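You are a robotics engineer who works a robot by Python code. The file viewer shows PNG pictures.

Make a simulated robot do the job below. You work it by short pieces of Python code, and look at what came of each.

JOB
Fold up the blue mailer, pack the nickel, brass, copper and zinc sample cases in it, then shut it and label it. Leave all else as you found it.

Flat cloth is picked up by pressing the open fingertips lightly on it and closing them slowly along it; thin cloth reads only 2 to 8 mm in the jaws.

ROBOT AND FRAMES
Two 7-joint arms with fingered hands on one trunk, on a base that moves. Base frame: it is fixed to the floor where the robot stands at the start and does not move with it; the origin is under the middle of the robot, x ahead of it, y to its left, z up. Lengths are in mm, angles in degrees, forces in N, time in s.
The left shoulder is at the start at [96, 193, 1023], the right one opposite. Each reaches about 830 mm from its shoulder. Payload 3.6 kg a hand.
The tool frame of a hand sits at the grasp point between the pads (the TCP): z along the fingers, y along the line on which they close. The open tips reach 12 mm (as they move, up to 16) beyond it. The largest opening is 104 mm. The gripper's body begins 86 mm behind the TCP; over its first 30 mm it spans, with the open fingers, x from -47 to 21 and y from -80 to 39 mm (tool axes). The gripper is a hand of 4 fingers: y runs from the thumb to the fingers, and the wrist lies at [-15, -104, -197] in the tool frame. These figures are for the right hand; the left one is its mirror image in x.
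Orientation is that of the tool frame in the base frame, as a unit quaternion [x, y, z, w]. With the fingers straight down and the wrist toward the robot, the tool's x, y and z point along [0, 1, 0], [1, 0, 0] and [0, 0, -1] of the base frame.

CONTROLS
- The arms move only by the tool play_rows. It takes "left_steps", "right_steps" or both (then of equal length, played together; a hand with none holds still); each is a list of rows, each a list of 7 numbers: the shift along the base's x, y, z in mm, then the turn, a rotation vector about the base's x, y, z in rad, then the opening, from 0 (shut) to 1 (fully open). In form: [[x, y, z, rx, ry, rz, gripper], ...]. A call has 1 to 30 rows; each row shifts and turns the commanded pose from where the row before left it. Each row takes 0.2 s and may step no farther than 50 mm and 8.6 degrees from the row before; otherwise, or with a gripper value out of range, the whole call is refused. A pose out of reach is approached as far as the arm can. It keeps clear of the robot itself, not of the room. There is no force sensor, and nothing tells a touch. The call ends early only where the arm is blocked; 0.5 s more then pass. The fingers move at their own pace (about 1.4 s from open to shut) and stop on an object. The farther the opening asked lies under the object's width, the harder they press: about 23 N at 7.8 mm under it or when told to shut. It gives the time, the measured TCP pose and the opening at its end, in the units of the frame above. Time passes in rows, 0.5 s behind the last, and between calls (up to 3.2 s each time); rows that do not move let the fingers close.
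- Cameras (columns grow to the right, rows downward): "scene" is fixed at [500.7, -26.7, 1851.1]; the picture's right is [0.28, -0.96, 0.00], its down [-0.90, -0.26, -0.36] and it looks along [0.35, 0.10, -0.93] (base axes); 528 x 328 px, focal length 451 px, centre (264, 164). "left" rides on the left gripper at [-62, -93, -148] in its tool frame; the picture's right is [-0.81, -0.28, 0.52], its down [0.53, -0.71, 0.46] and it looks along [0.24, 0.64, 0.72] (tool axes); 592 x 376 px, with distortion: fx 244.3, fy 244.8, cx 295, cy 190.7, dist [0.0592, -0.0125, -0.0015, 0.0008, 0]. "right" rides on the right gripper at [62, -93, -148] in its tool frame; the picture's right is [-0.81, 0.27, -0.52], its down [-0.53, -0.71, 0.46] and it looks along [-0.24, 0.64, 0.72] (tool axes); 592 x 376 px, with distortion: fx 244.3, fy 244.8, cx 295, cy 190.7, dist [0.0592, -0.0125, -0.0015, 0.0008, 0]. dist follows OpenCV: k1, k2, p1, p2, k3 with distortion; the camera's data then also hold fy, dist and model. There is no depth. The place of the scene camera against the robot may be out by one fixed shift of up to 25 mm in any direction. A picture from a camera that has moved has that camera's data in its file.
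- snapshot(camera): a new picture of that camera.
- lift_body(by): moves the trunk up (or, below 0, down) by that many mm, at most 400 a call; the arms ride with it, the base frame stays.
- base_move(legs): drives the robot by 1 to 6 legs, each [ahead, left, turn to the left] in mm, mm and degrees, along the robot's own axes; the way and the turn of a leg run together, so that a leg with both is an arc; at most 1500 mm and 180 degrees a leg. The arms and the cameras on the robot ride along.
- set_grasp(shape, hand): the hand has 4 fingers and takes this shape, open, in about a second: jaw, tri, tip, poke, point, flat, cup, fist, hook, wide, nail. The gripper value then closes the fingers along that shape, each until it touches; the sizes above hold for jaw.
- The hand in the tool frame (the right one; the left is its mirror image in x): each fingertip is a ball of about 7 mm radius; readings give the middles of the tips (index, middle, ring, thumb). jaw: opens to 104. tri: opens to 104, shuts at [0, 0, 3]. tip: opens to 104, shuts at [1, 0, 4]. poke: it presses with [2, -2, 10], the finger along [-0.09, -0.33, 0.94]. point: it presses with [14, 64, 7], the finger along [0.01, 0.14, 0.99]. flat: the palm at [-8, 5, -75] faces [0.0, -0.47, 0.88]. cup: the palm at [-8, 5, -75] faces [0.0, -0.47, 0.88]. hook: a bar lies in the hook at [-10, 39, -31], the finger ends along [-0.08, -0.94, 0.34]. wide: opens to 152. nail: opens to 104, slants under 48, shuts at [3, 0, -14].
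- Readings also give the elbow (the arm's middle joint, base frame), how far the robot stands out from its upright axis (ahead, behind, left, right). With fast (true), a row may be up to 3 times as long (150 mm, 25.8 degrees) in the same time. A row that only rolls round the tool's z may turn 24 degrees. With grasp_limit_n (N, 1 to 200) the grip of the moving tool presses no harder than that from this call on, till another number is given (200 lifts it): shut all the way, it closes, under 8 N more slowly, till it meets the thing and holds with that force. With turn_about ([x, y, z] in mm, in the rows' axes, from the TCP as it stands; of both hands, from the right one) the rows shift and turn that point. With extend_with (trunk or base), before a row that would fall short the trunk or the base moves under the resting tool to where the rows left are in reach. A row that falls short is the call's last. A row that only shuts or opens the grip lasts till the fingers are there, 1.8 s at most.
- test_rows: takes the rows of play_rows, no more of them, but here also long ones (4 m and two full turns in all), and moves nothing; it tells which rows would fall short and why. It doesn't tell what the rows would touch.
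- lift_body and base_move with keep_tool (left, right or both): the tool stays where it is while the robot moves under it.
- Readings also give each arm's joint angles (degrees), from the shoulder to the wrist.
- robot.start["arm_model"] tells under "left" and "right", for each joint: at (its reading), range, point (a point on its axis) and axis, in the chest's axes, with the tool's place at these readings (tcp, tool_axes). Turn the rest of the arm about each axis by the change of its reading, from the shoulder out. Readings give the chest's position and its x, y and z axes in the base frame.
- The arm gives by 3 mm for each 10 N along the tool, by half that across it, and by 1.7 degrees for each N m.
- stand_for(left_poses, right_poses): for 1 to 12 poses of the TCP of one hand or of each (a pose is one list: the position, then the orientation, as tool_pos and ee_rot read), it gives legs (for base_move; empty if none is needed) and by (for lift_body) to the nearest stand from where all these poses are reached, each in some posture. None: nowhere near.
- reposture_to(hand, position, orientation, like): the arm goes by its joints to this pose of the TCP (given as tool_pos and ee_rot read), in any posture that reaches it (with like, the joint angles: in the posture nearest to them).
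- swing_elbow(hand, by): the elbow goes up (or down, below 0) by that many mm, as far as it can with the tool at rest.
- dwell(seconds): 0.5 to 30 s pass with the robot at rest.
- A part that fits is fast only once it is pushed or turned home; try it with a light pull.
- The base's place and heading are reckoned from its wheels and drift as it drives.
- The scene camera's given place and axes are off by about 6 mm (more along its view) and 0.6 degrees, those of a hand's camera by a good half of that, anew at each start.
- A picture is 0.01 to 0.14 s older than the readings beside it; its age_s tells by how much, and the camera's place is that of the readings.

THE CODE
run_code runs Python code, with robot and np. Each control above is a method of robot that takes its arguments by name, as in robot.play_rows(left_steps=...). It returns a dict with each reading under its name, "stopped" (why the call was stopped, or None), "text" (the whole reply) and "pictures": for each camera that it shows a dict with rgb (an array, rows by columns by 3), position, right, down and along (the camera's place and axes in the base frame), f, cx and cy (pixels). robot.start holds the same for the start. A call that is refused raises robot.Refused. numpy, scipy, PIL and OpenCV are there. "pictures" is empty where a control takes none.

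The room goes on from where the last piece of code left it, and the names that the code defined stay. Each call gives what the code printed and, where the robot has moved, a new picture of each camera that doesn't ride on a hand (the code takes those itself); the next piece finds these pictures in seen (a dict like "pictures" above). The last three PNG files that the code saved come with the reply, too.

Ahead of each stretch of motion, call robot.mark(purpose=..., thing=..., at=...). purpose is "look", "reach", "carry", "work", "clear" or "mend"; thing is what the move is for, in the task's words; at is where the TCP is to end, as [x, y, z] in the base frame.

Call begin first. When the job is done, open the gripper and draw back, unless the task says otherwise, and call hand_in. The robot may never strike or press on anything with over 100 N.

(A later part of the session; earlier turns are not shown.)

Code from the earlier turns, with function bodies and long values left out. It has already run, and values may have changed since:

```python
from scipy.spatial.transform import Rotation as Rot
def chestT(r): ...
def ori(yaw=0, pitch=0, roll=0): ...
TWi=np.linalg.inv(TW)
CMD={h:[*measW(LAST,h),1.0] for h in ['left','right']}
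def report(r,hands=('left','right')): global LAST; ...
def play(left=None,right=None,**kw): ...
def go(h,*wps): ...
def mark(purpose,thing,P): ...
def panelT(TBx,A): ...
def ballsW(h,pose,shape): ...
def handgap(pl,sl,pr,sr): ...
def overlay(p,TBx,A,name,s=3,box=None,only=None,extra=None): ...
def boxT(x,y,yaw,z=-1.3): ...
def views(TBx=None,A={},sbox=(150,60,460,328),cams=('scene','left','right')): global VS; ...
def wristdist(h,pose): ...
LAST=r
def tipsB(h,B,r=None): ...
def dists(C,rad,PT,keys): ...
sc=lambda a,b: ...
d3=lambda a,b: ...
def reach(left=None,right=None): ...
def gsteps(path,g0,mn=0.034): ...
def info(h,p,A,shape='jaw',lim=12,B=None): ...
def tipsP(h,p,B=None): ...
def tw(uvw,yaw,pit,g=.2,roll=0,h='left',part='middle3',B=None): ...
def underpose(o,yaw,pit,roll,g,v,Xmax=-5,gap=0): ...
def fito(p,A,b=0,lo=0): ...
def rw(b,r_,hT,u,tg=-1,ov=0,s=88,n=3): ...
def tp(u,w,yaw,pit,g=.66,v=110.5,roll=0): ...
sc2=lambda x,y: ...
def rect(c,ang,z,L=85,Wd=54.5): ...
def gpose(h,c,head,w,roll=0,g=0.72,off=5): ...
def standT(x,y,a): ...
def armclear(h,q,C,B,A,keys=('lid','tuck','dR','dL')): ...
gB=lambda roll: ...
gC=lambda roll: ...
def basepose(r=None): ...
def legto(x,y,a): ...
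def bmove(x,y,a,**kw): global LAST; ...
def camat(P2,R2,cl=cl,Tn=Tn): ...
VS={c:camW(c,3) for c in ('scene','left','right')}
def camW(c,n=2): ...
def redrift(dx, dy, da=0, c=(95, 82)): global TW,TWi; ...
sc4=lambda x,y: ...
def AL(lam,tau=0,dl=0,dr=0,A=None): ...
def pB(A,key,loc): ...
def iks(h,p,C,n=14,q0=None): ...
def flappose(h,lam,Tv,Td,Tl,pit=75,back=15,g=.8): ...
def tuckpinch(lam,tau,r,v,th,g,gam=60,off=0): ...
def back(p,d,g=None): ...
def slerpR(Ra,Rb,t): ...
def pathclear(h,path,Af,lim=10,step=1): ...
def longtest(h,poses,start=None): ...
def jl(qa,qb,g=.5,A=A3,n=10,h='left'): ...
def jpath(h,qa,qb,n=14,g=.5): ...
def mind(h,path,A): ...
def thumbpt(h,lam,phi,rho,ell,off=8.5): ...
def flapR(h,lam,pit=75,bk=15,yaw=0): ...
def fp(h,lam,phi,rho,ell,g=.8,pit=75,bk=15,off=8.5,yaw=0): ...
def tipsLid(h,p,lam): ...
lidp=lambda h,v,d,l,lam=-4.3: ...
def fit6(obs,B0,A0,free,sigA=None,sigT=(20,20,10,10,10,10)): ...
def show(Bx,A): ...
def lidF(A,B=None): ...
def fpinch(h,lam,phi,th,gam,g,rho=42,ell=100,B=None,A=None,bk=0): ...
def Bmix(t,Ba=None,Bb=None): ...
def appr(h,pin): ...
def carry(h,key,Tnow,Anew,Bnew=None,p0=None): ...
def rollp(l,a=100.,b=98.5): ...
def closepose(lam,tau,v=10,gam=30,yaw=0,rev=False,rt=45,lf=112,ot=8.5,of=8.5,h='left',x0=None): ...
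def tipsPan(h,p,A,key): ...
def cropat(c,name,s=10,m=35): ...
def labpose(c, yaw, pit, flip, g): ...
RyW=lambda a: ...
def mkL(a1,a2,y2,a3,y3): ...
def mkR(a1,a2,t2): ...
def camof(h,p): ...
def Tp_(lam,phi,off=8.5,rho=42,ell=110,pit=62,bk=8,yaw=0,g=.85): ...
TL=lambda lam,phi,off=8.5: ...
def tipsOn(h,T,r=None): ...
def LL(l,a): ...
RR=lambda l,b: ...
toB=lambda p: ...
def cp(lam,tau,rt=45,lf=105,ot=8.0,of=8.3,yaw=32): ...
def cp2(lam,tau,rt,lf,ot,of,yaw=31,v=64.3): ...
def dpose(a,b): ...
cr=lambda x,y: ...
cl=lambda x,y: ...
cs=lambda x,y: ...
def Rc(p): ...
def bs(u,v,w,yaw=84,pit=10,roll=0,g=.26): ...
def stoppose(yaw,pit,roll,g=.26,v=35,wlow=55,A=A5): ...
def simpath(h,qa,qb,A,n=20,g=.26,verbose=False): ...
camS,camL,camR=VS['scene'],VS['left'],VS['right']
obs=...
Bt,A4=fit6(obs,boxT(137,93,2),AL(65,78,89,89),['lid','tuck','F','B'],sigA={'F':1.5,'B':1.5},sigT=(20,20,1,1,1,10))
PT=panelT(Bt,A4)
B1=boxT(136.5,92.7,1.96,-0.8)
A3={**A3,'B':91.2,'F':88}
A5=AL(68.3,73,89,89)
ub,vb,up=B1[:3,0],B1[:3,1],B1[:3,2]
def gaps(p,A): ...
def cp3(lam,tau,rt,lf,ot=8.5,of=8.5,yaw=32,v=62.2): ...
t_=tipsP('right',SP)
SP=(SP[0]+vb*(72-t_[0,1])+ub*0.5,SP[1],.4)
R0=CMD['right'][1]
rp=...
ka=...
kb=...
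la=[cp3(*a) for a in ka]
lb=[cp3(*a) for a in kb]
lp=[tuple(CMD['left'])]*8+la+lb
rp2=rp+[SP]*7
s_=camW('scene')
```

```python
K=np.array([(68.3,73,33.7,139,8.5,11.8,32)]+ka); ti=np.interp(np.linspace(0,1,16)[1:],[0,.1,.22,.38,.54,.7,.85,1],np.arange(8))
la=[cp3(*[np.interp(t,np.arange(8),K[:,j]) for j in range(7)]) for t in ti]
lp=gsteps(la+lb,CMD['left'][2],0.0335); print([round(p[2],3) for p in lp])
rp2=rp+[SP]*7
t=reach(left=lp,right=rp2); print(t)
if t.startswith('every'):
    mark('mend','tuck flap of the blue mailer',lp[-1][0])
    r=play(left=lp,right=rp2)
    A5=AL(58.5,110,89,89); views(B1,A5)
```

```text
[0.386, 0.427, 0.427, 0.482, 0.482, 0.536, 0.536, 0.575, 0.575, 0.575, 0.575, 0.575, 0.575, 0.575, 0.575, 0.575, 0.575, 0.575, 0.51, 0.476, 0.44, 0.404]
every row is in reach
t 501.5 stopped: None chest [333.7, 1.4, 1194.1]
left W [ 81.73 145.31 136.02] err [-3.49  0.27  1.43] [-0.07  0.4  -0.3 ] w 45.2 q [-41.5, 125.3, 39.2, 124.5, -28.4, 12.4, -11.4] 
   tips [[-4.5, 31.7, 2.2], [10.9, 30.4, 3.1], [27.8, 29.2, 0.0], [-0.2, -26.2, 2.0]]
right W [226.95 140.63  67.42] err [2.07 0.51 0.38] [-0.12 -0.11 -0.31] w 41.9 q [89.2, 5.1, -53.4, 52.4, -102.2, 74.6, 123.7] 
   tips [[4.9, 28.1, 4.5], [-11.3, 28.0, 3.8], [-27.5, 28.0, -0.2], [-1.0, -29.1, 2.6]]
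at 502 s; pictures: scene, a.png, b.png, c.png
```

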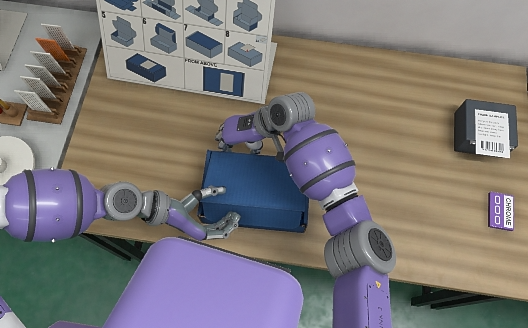

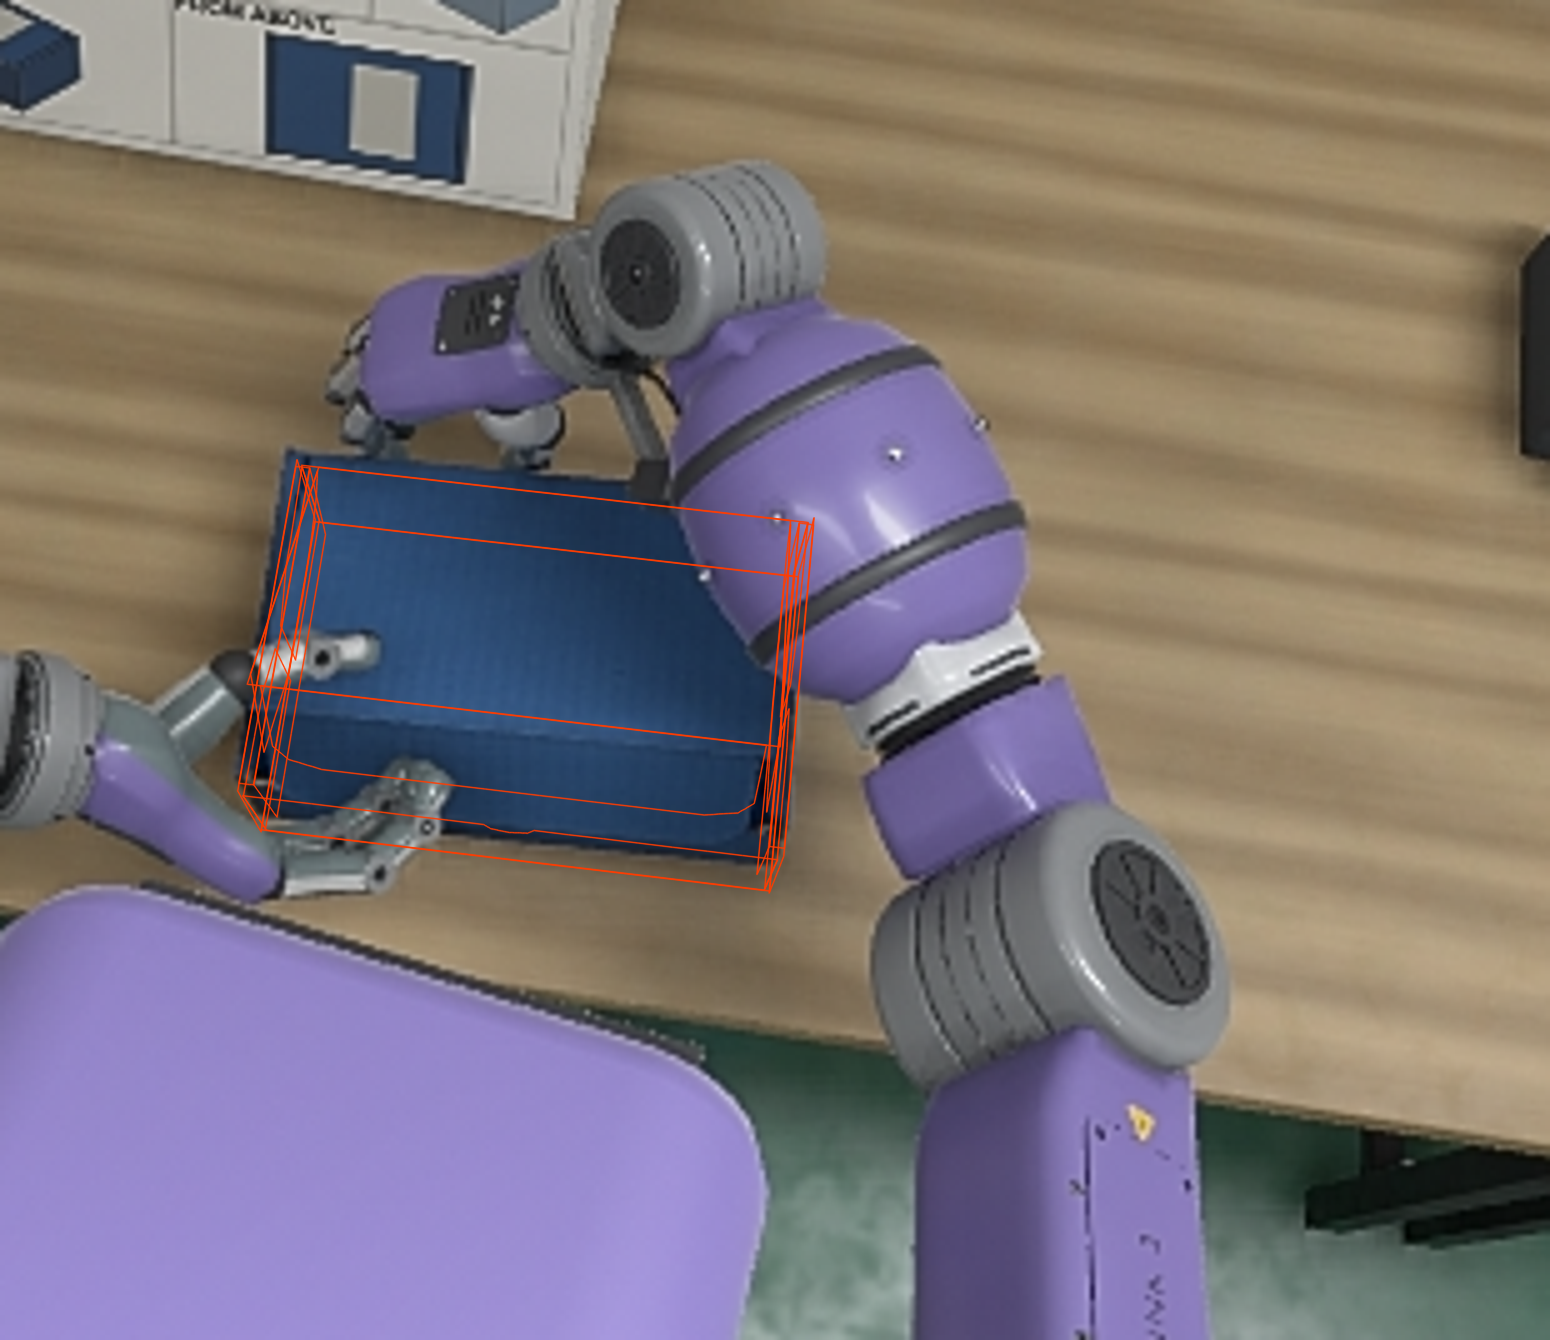

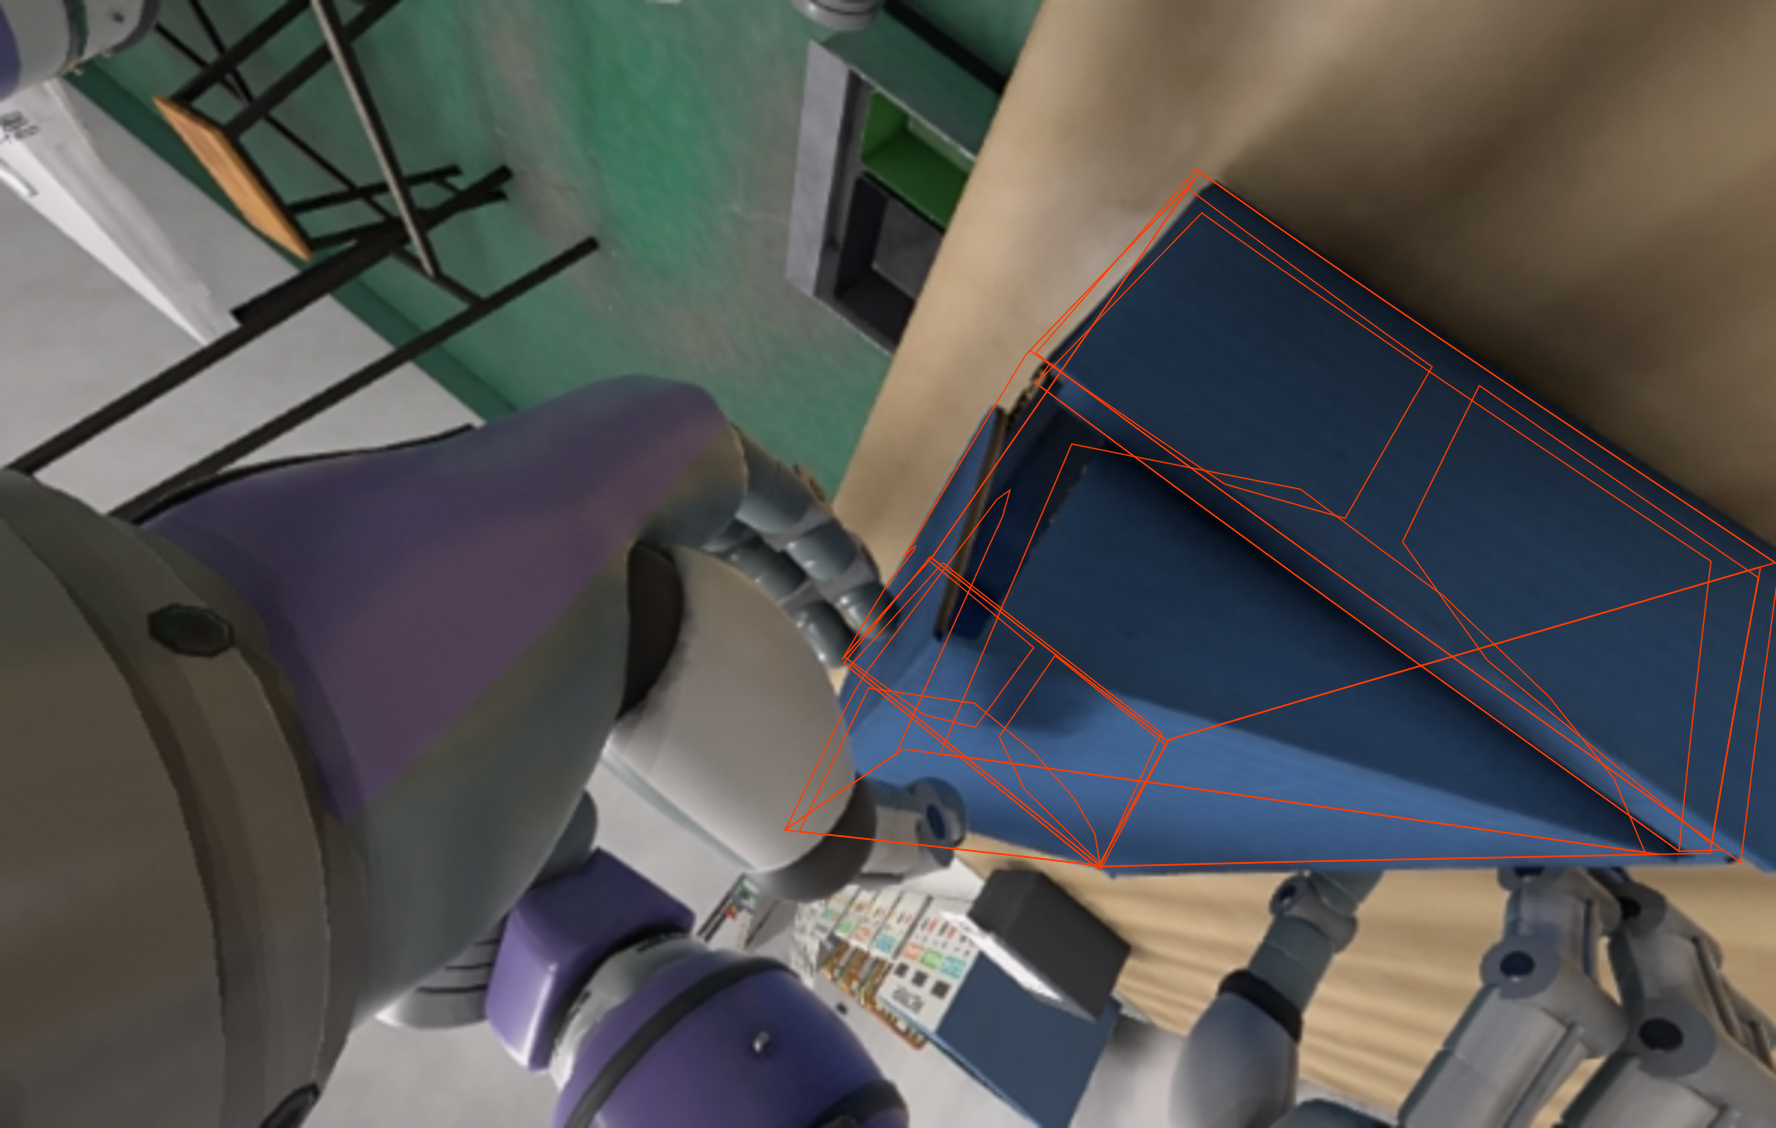

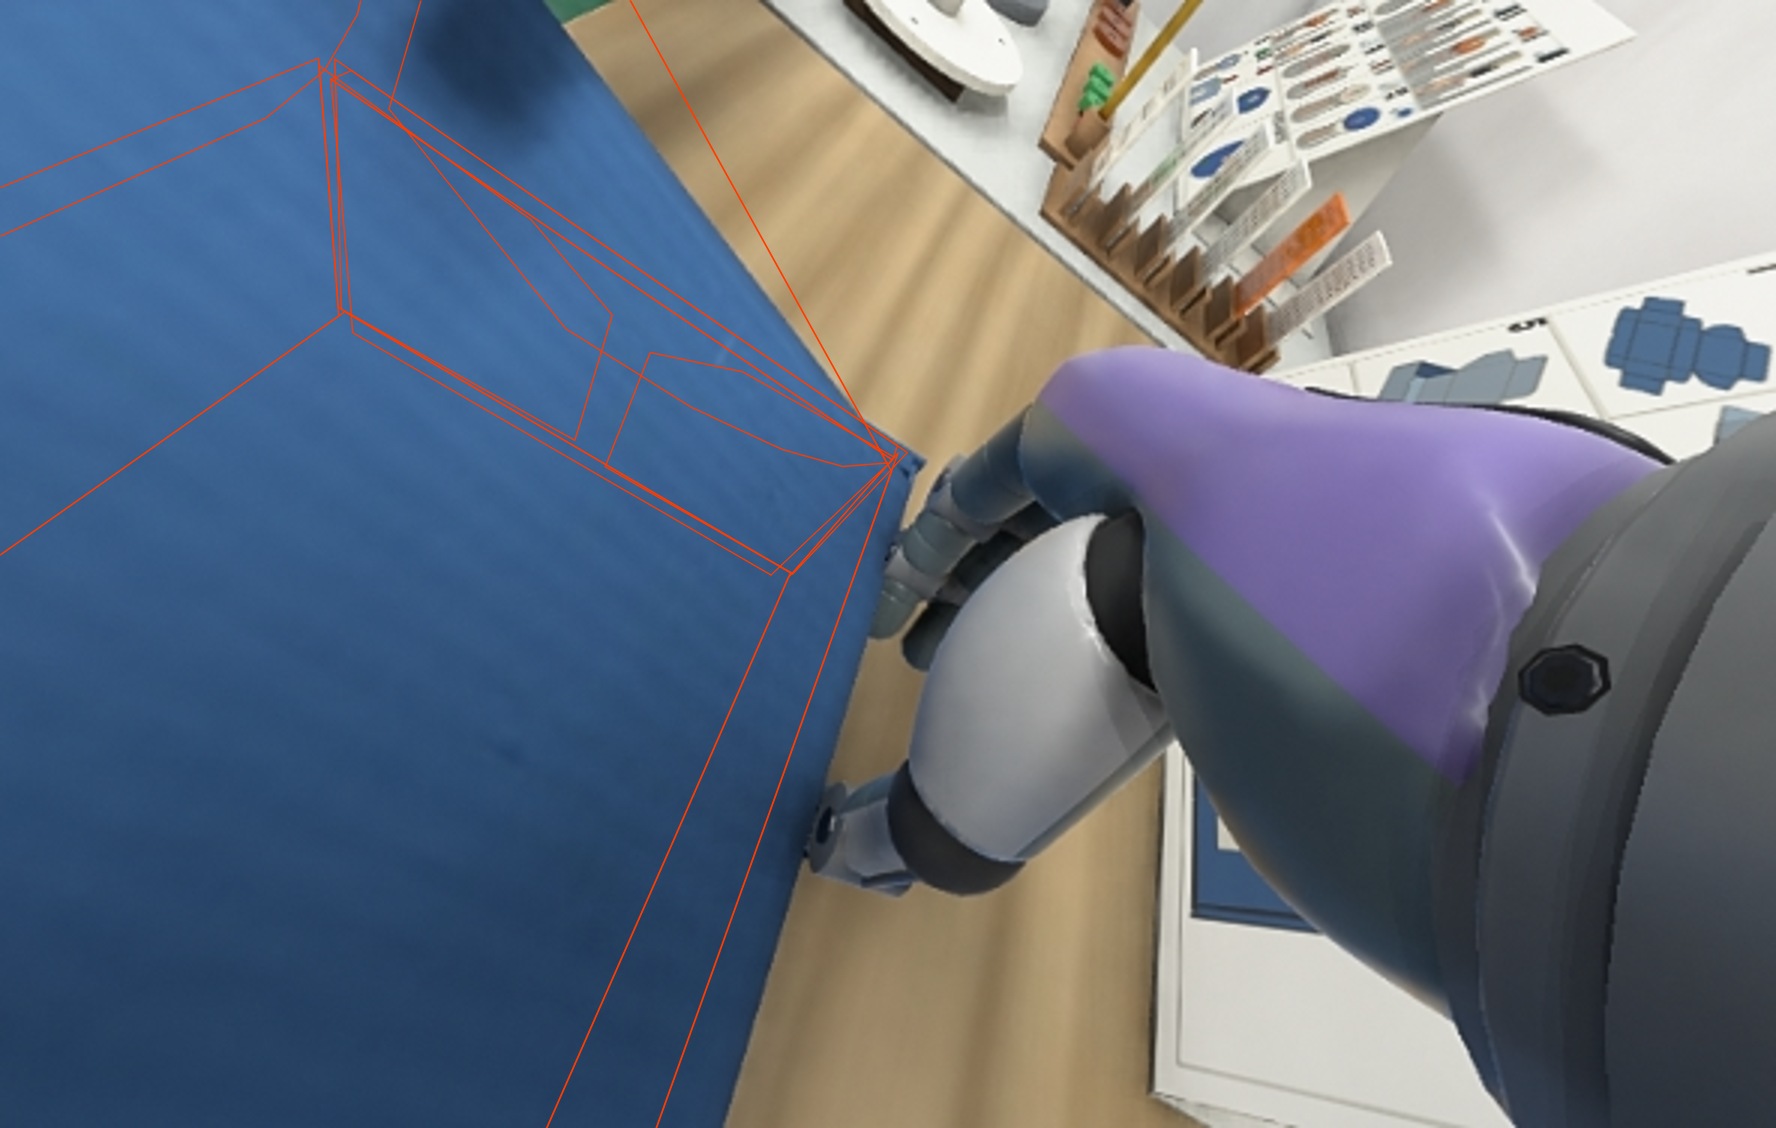

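```python
camS,camL,camR=VS['scene'],VS['left'],VS['right']
obs=[(camR,'oL',[77.5,196.5,-1.5],d3(926,461)),
(camL,'tuck',[305.5,103,0],d3(940,633)),(camL,'F',[-154.7,116.5,0],d3(1045,368)),(camL,'base',[-77.5,120.5,-1.5],d3(1216,181)),(camL,'dL',[299,108.5,0],d3(977,638)),(camL,'tuck',[374,92,0],d3(1000,408)),(camL,'oR',[77.5,-196.5,0],d3(1113,878)),
(camS,'oL',[77.5,196.5,-1.5],sc(289,447)),(camS,'lid',[305.5,-108.5,-1.5],sc(765,757)),(camS,'tuck',[377,-83,0],sc(700,845)),(camS,'base',[-79,-120.5,0],sc(772,866))]
Bt,A4=fit6(obs,boxT(141,94,2.5),AL(67,90,89,89),['lid','tuck','F','B'],sigA={'F':1.5,'B':1.5},sigT=(20,20,1,.5,.5,10))
print(Bt.round(3)); print('tip',pB(A4,'tuck',[377,0,0]).round(1),'rim',pB(A4,'F',[-154.7,0,0]).round(1))
PT=panelT(Bt,A4)
print('on lid',(tipsOn('left',PT['lid'])-[155,0,0]).round(1)[3]); print('on tuck',(tipsOn('left',PT['tuck'])-[305.5,0,0]).round(1)[:3]); print(tipsB('right',Bt).round(1))
overlay(camS,Bt,A4,'a.png',s=10,box=(190,130,330,250)); overlay(camL,Bt,A4,'b.png',s=3); overlay(camL,None,{},'c.png',s=10,box=(270,90,400,240))
```

```text
d [ 2.8 -1.9 -0.  -0.5  0.1  0.5] {'lid': 65.7, 'tuck': 94.0, 'F': 87.5, 'B': 92.0} lam 67.8 res [-2.7, -1.1, -0.7, 1.4, -0.3, 0.6, 1.3, -0.3, 0.7, 0.1, 0.7, -1.5, 0.9, 1.6, 0.8, 0.8, 2.4, 1.5, 0.5, 1.1, 1.3, 1.6]
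 base corners [[72.6, -30.6, -0.2], [227.4, -22.6, -0.5], [215.2, 215.1, -2.4], [60.4, 207.1, -2.1]]
[[  1.    -0.05   0.   143.89]
 [  0.05   1.     0.01  92.24]
 [ -0.    -0.01   1.    -1.3 ]
 [  0.     0.     0.     1.  ]]
tip [-86.9   0.   66.4] rim [-80.8   0.   77.1]
on lid [134.6  63.  -26.6]
on tuck [[ 23.6  44.9  -7.5]
 [ 13.6  35.5 -14.7]
 [  2.4  28.1 -25.4]]
[[ 82.3  71.9  64.9]
 [ 98.5  70.7  65.7]
 [114.6  69.6  69.7]
 [ 84.4  14.4  66.5]]
at 502 s; pictures: a.png, b.png, c.png
```

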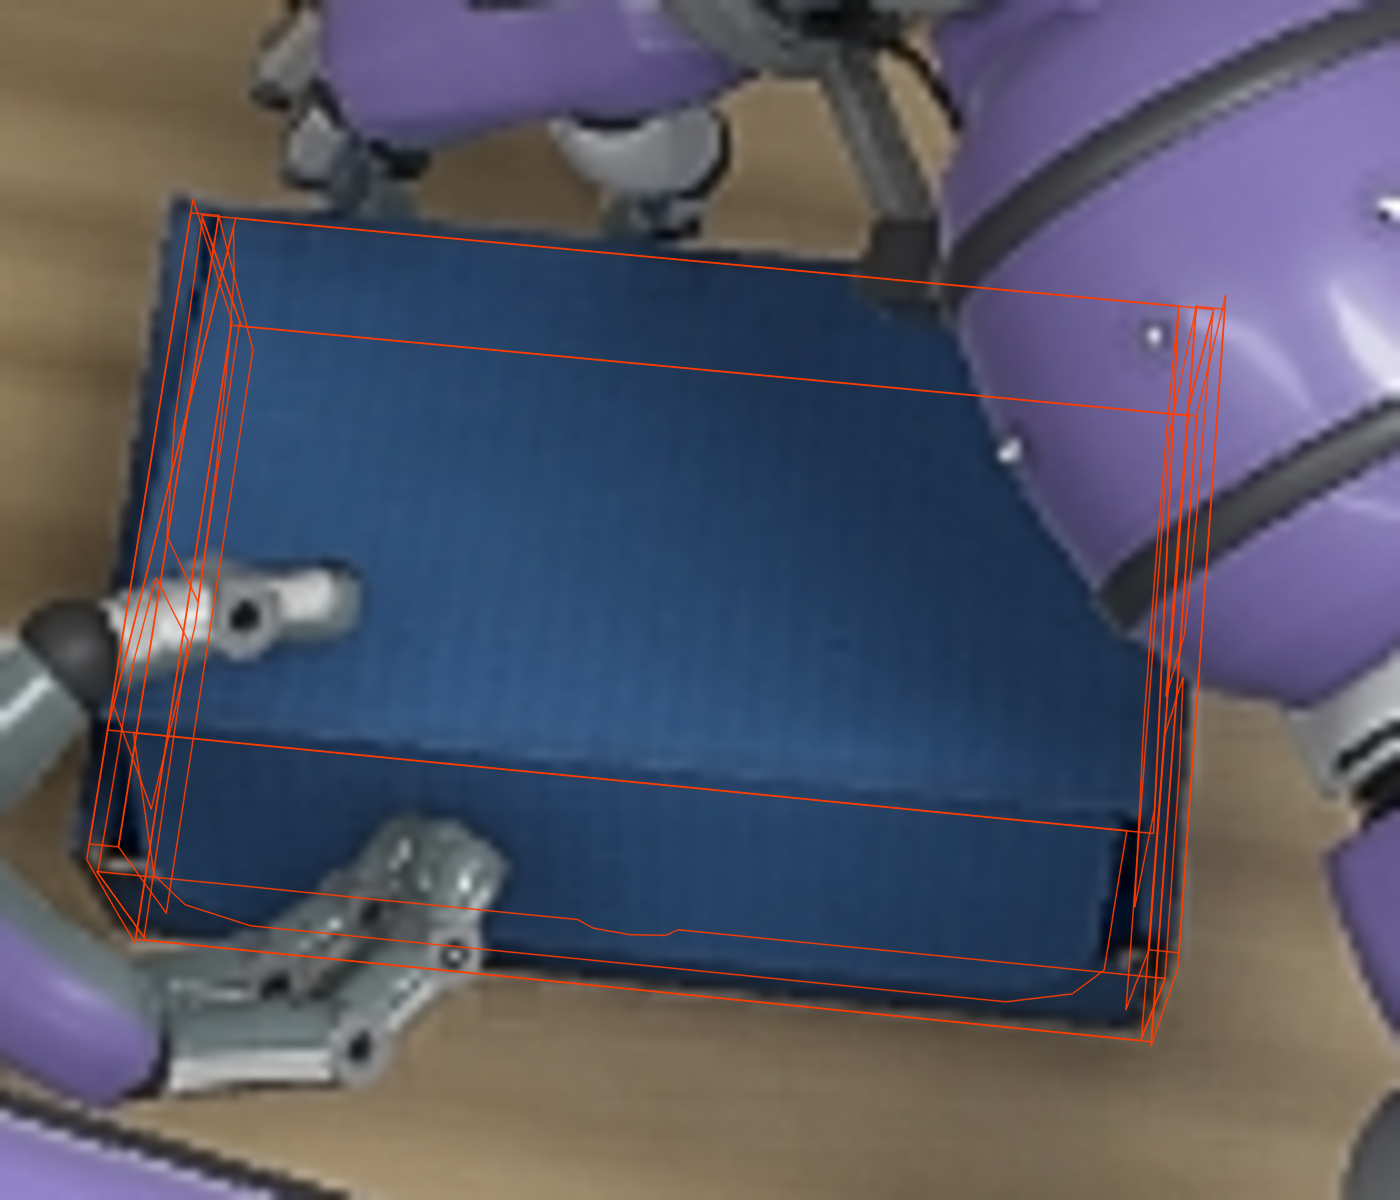

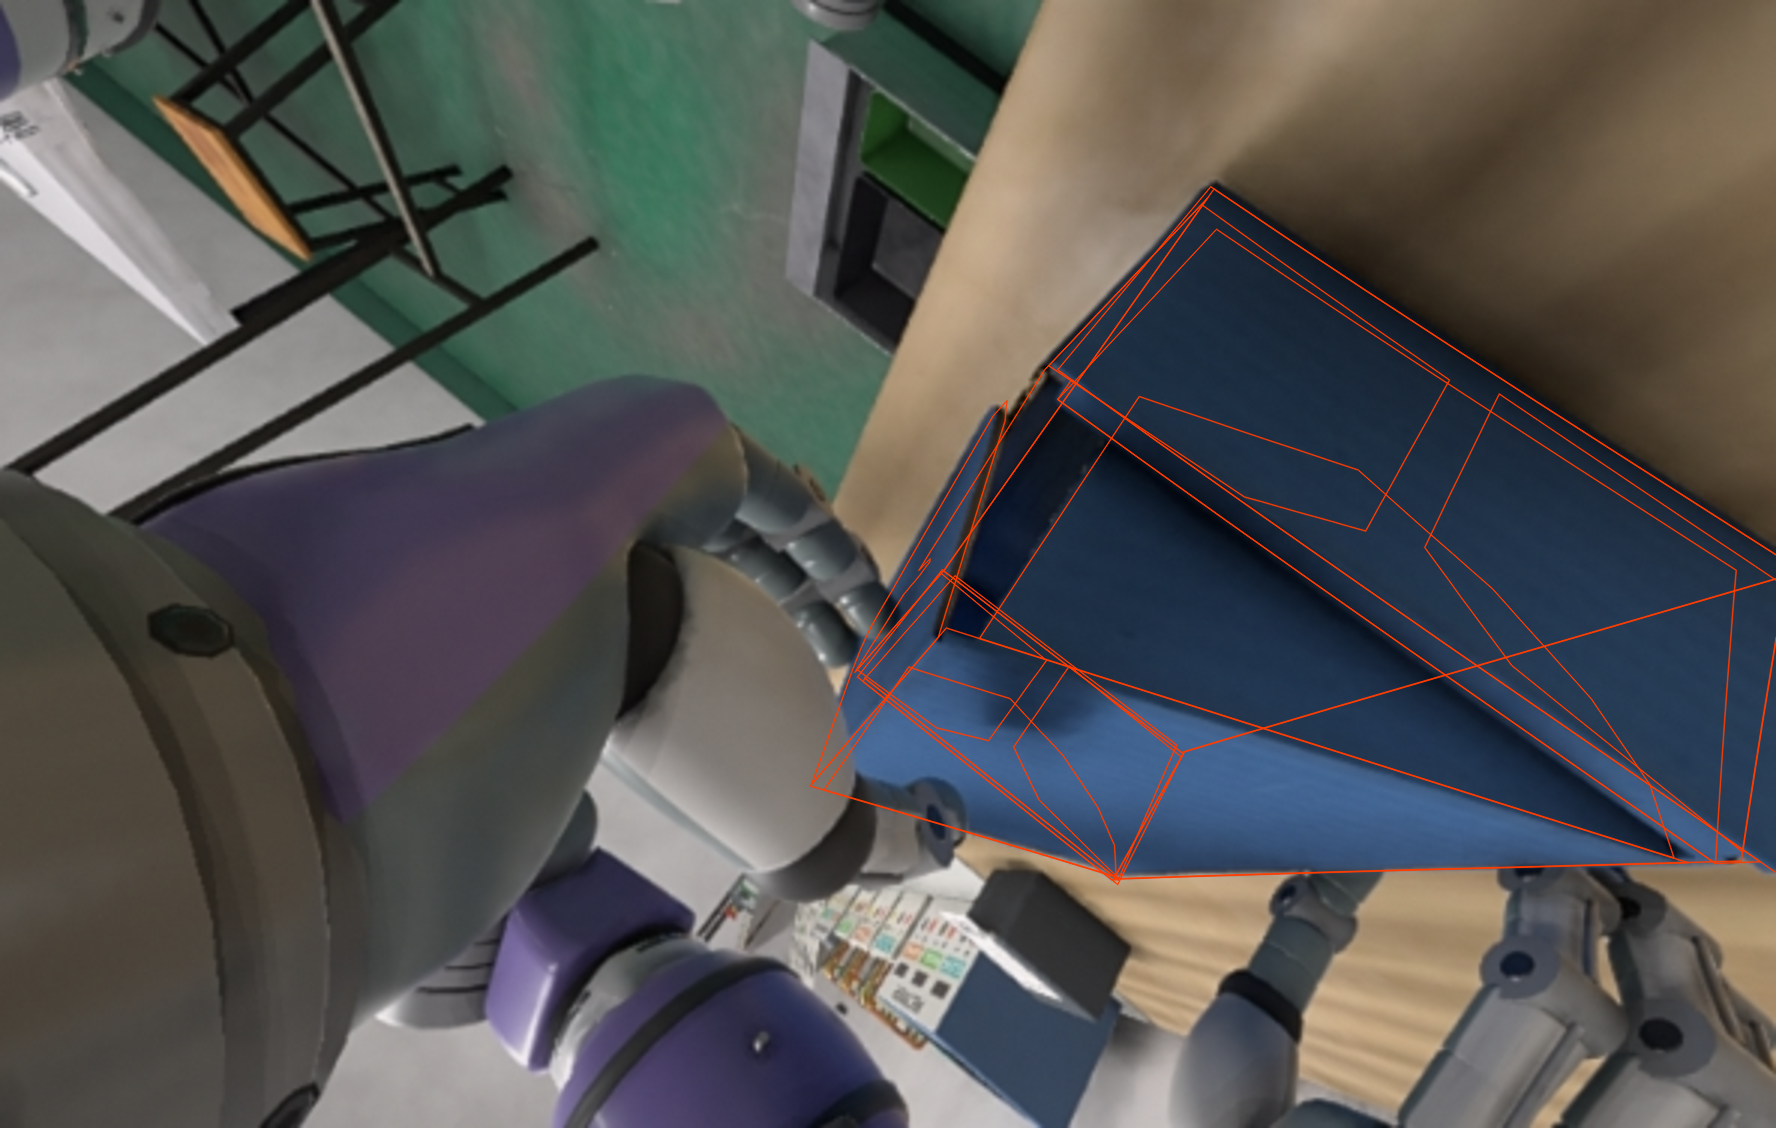

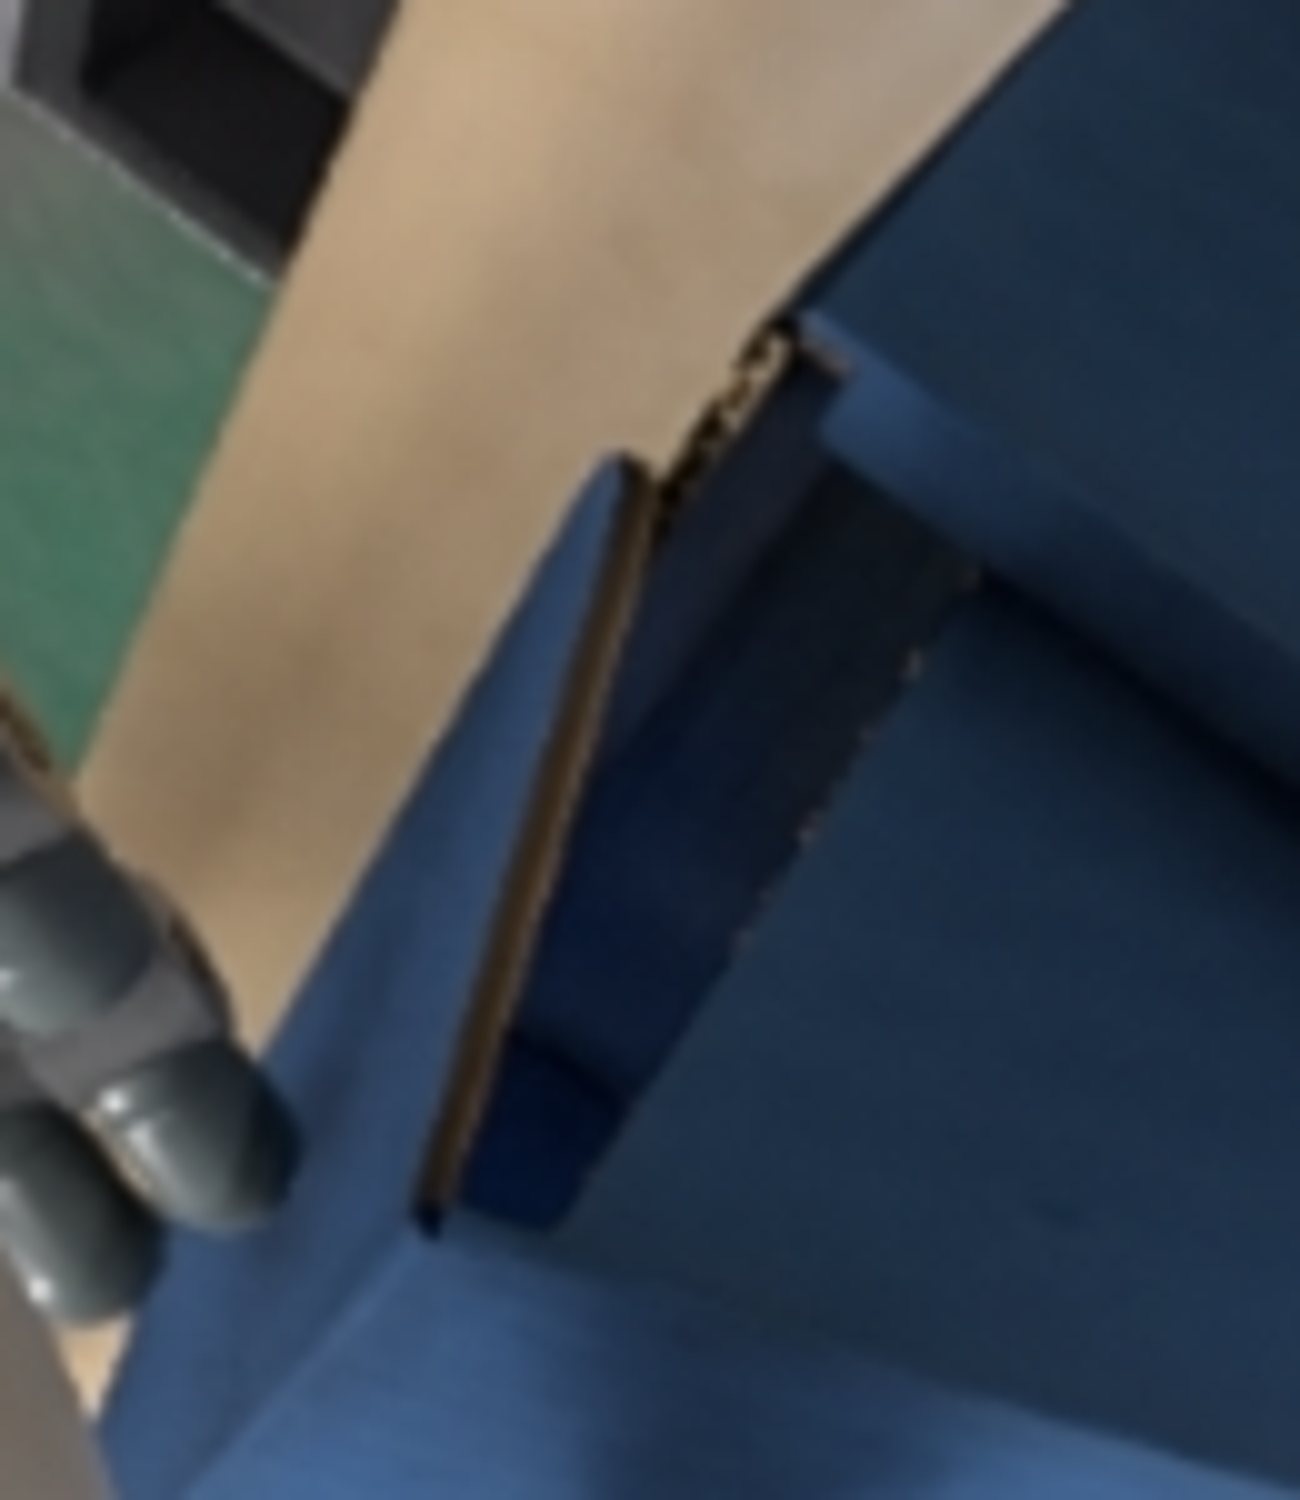

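```python
B1=boxT(144.2,92.6,2.95,-1.2); A3={**A3,'B':92,'F':87.5}; ub,vb,up=B1[:3,0],B1[:3,1],B1[:3,2]
def ic(lam,tau,r=23.6,o=7.5): return pB(AL(lam,tau),'tuck',[305.5+r,0,-o])
P0,R0,g0=CMD['left']; i0=ic(67.8,94)
st=[(67,94.5,0),(65.3,95.5,0),(63.3,97,0),(61.5,99,.5),(60.3,103,1.2),(59.8,108,2.2),(59.6,112,3)]
lp=[(P0+B1[:3,:3]@(ic(l,t)-i0)+ub*e,R0,g0) for l,t,e in st]
print([(p[0]-P0).round(1).tolist() for p in lp]); print([pB(AL(l,t),'tuck',[377,0,0])[[0,2]].round(0).tolist() for l,t,e in st])
t=reach(left=lp); print(t)
if t.startswith('every'):
    mark('mend','tuck flap of the blue mailer',lp[-1][0])
    r=play(left=lp); report(r)
    A5=AL(59.6,110,89,89); views(B1,A5)
```

```text
[[0.7, 0.0, 2.0], [2.3, 0.1, 6.3], [4.4, 0.2, 11.1], [7.1, 0.4, 15.3], [10.3, 0.5, 17.3], [13.6, 0.7, 17.4], [16.1, 0.8, 17.1]]
[[-86.0, 68.0], [-85.0, 73.0], [-84.0, 78.0], [-81.0, 82.0], [-76.0, 84.0], [-70.0, 83.0], [-65.0, 83.0]]
every row is in reach
t 503.4 stopped: None chest [334.1, 1.5, 1194.0]
left W [ 99.87 145.83 151.32] err [-1.49 -0.04 -0.39] [ 0.12  0.07 -0.03] w 42.2 q [-39.6, 126.2, 40.4, 122.1, -26.9, 15.2, -10.2] 
   tips [[-6.3, 23.9, 3.7], [10.9, 29.0, 4.5], [27.8, 29.2, 0.0], [0.1, -29.0, 2.6]]
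t 503.4 stopped: None chest [334.1, 1.5, 1194.0]
left W [ 99.87 145.83 151.32] err [-1.49 -0.04 -0.39] [ 0.12  0.07 -0.03] w 42.2 q [-39.6, 126.2, 40.4, 122.1, -26.9, 15.2, -10.2] 
   tips [[-6.3, 23.9, 3.7], [10.9, 29.0, 4.5], [27.8, 29.2, 0.0], [0.1, -29.0, 2.6]]
right W [227.3  140.98  67.62] err [2.42 0.87 0.58] [-0.12 -0.11 -0.31] w 42.7 q [89.2, 5.0, -53.4, 52.4, -102.1, 74.6, 123.7] 
   tips [[6.5, 28.3, 4.1], [-11.3, 28.0, 3.8], [-27.5, 28.0, -0.2], [1.2, -29.2, 4.1]]
at 503 s; pictures: scene, a.png, b.png, c.png
```

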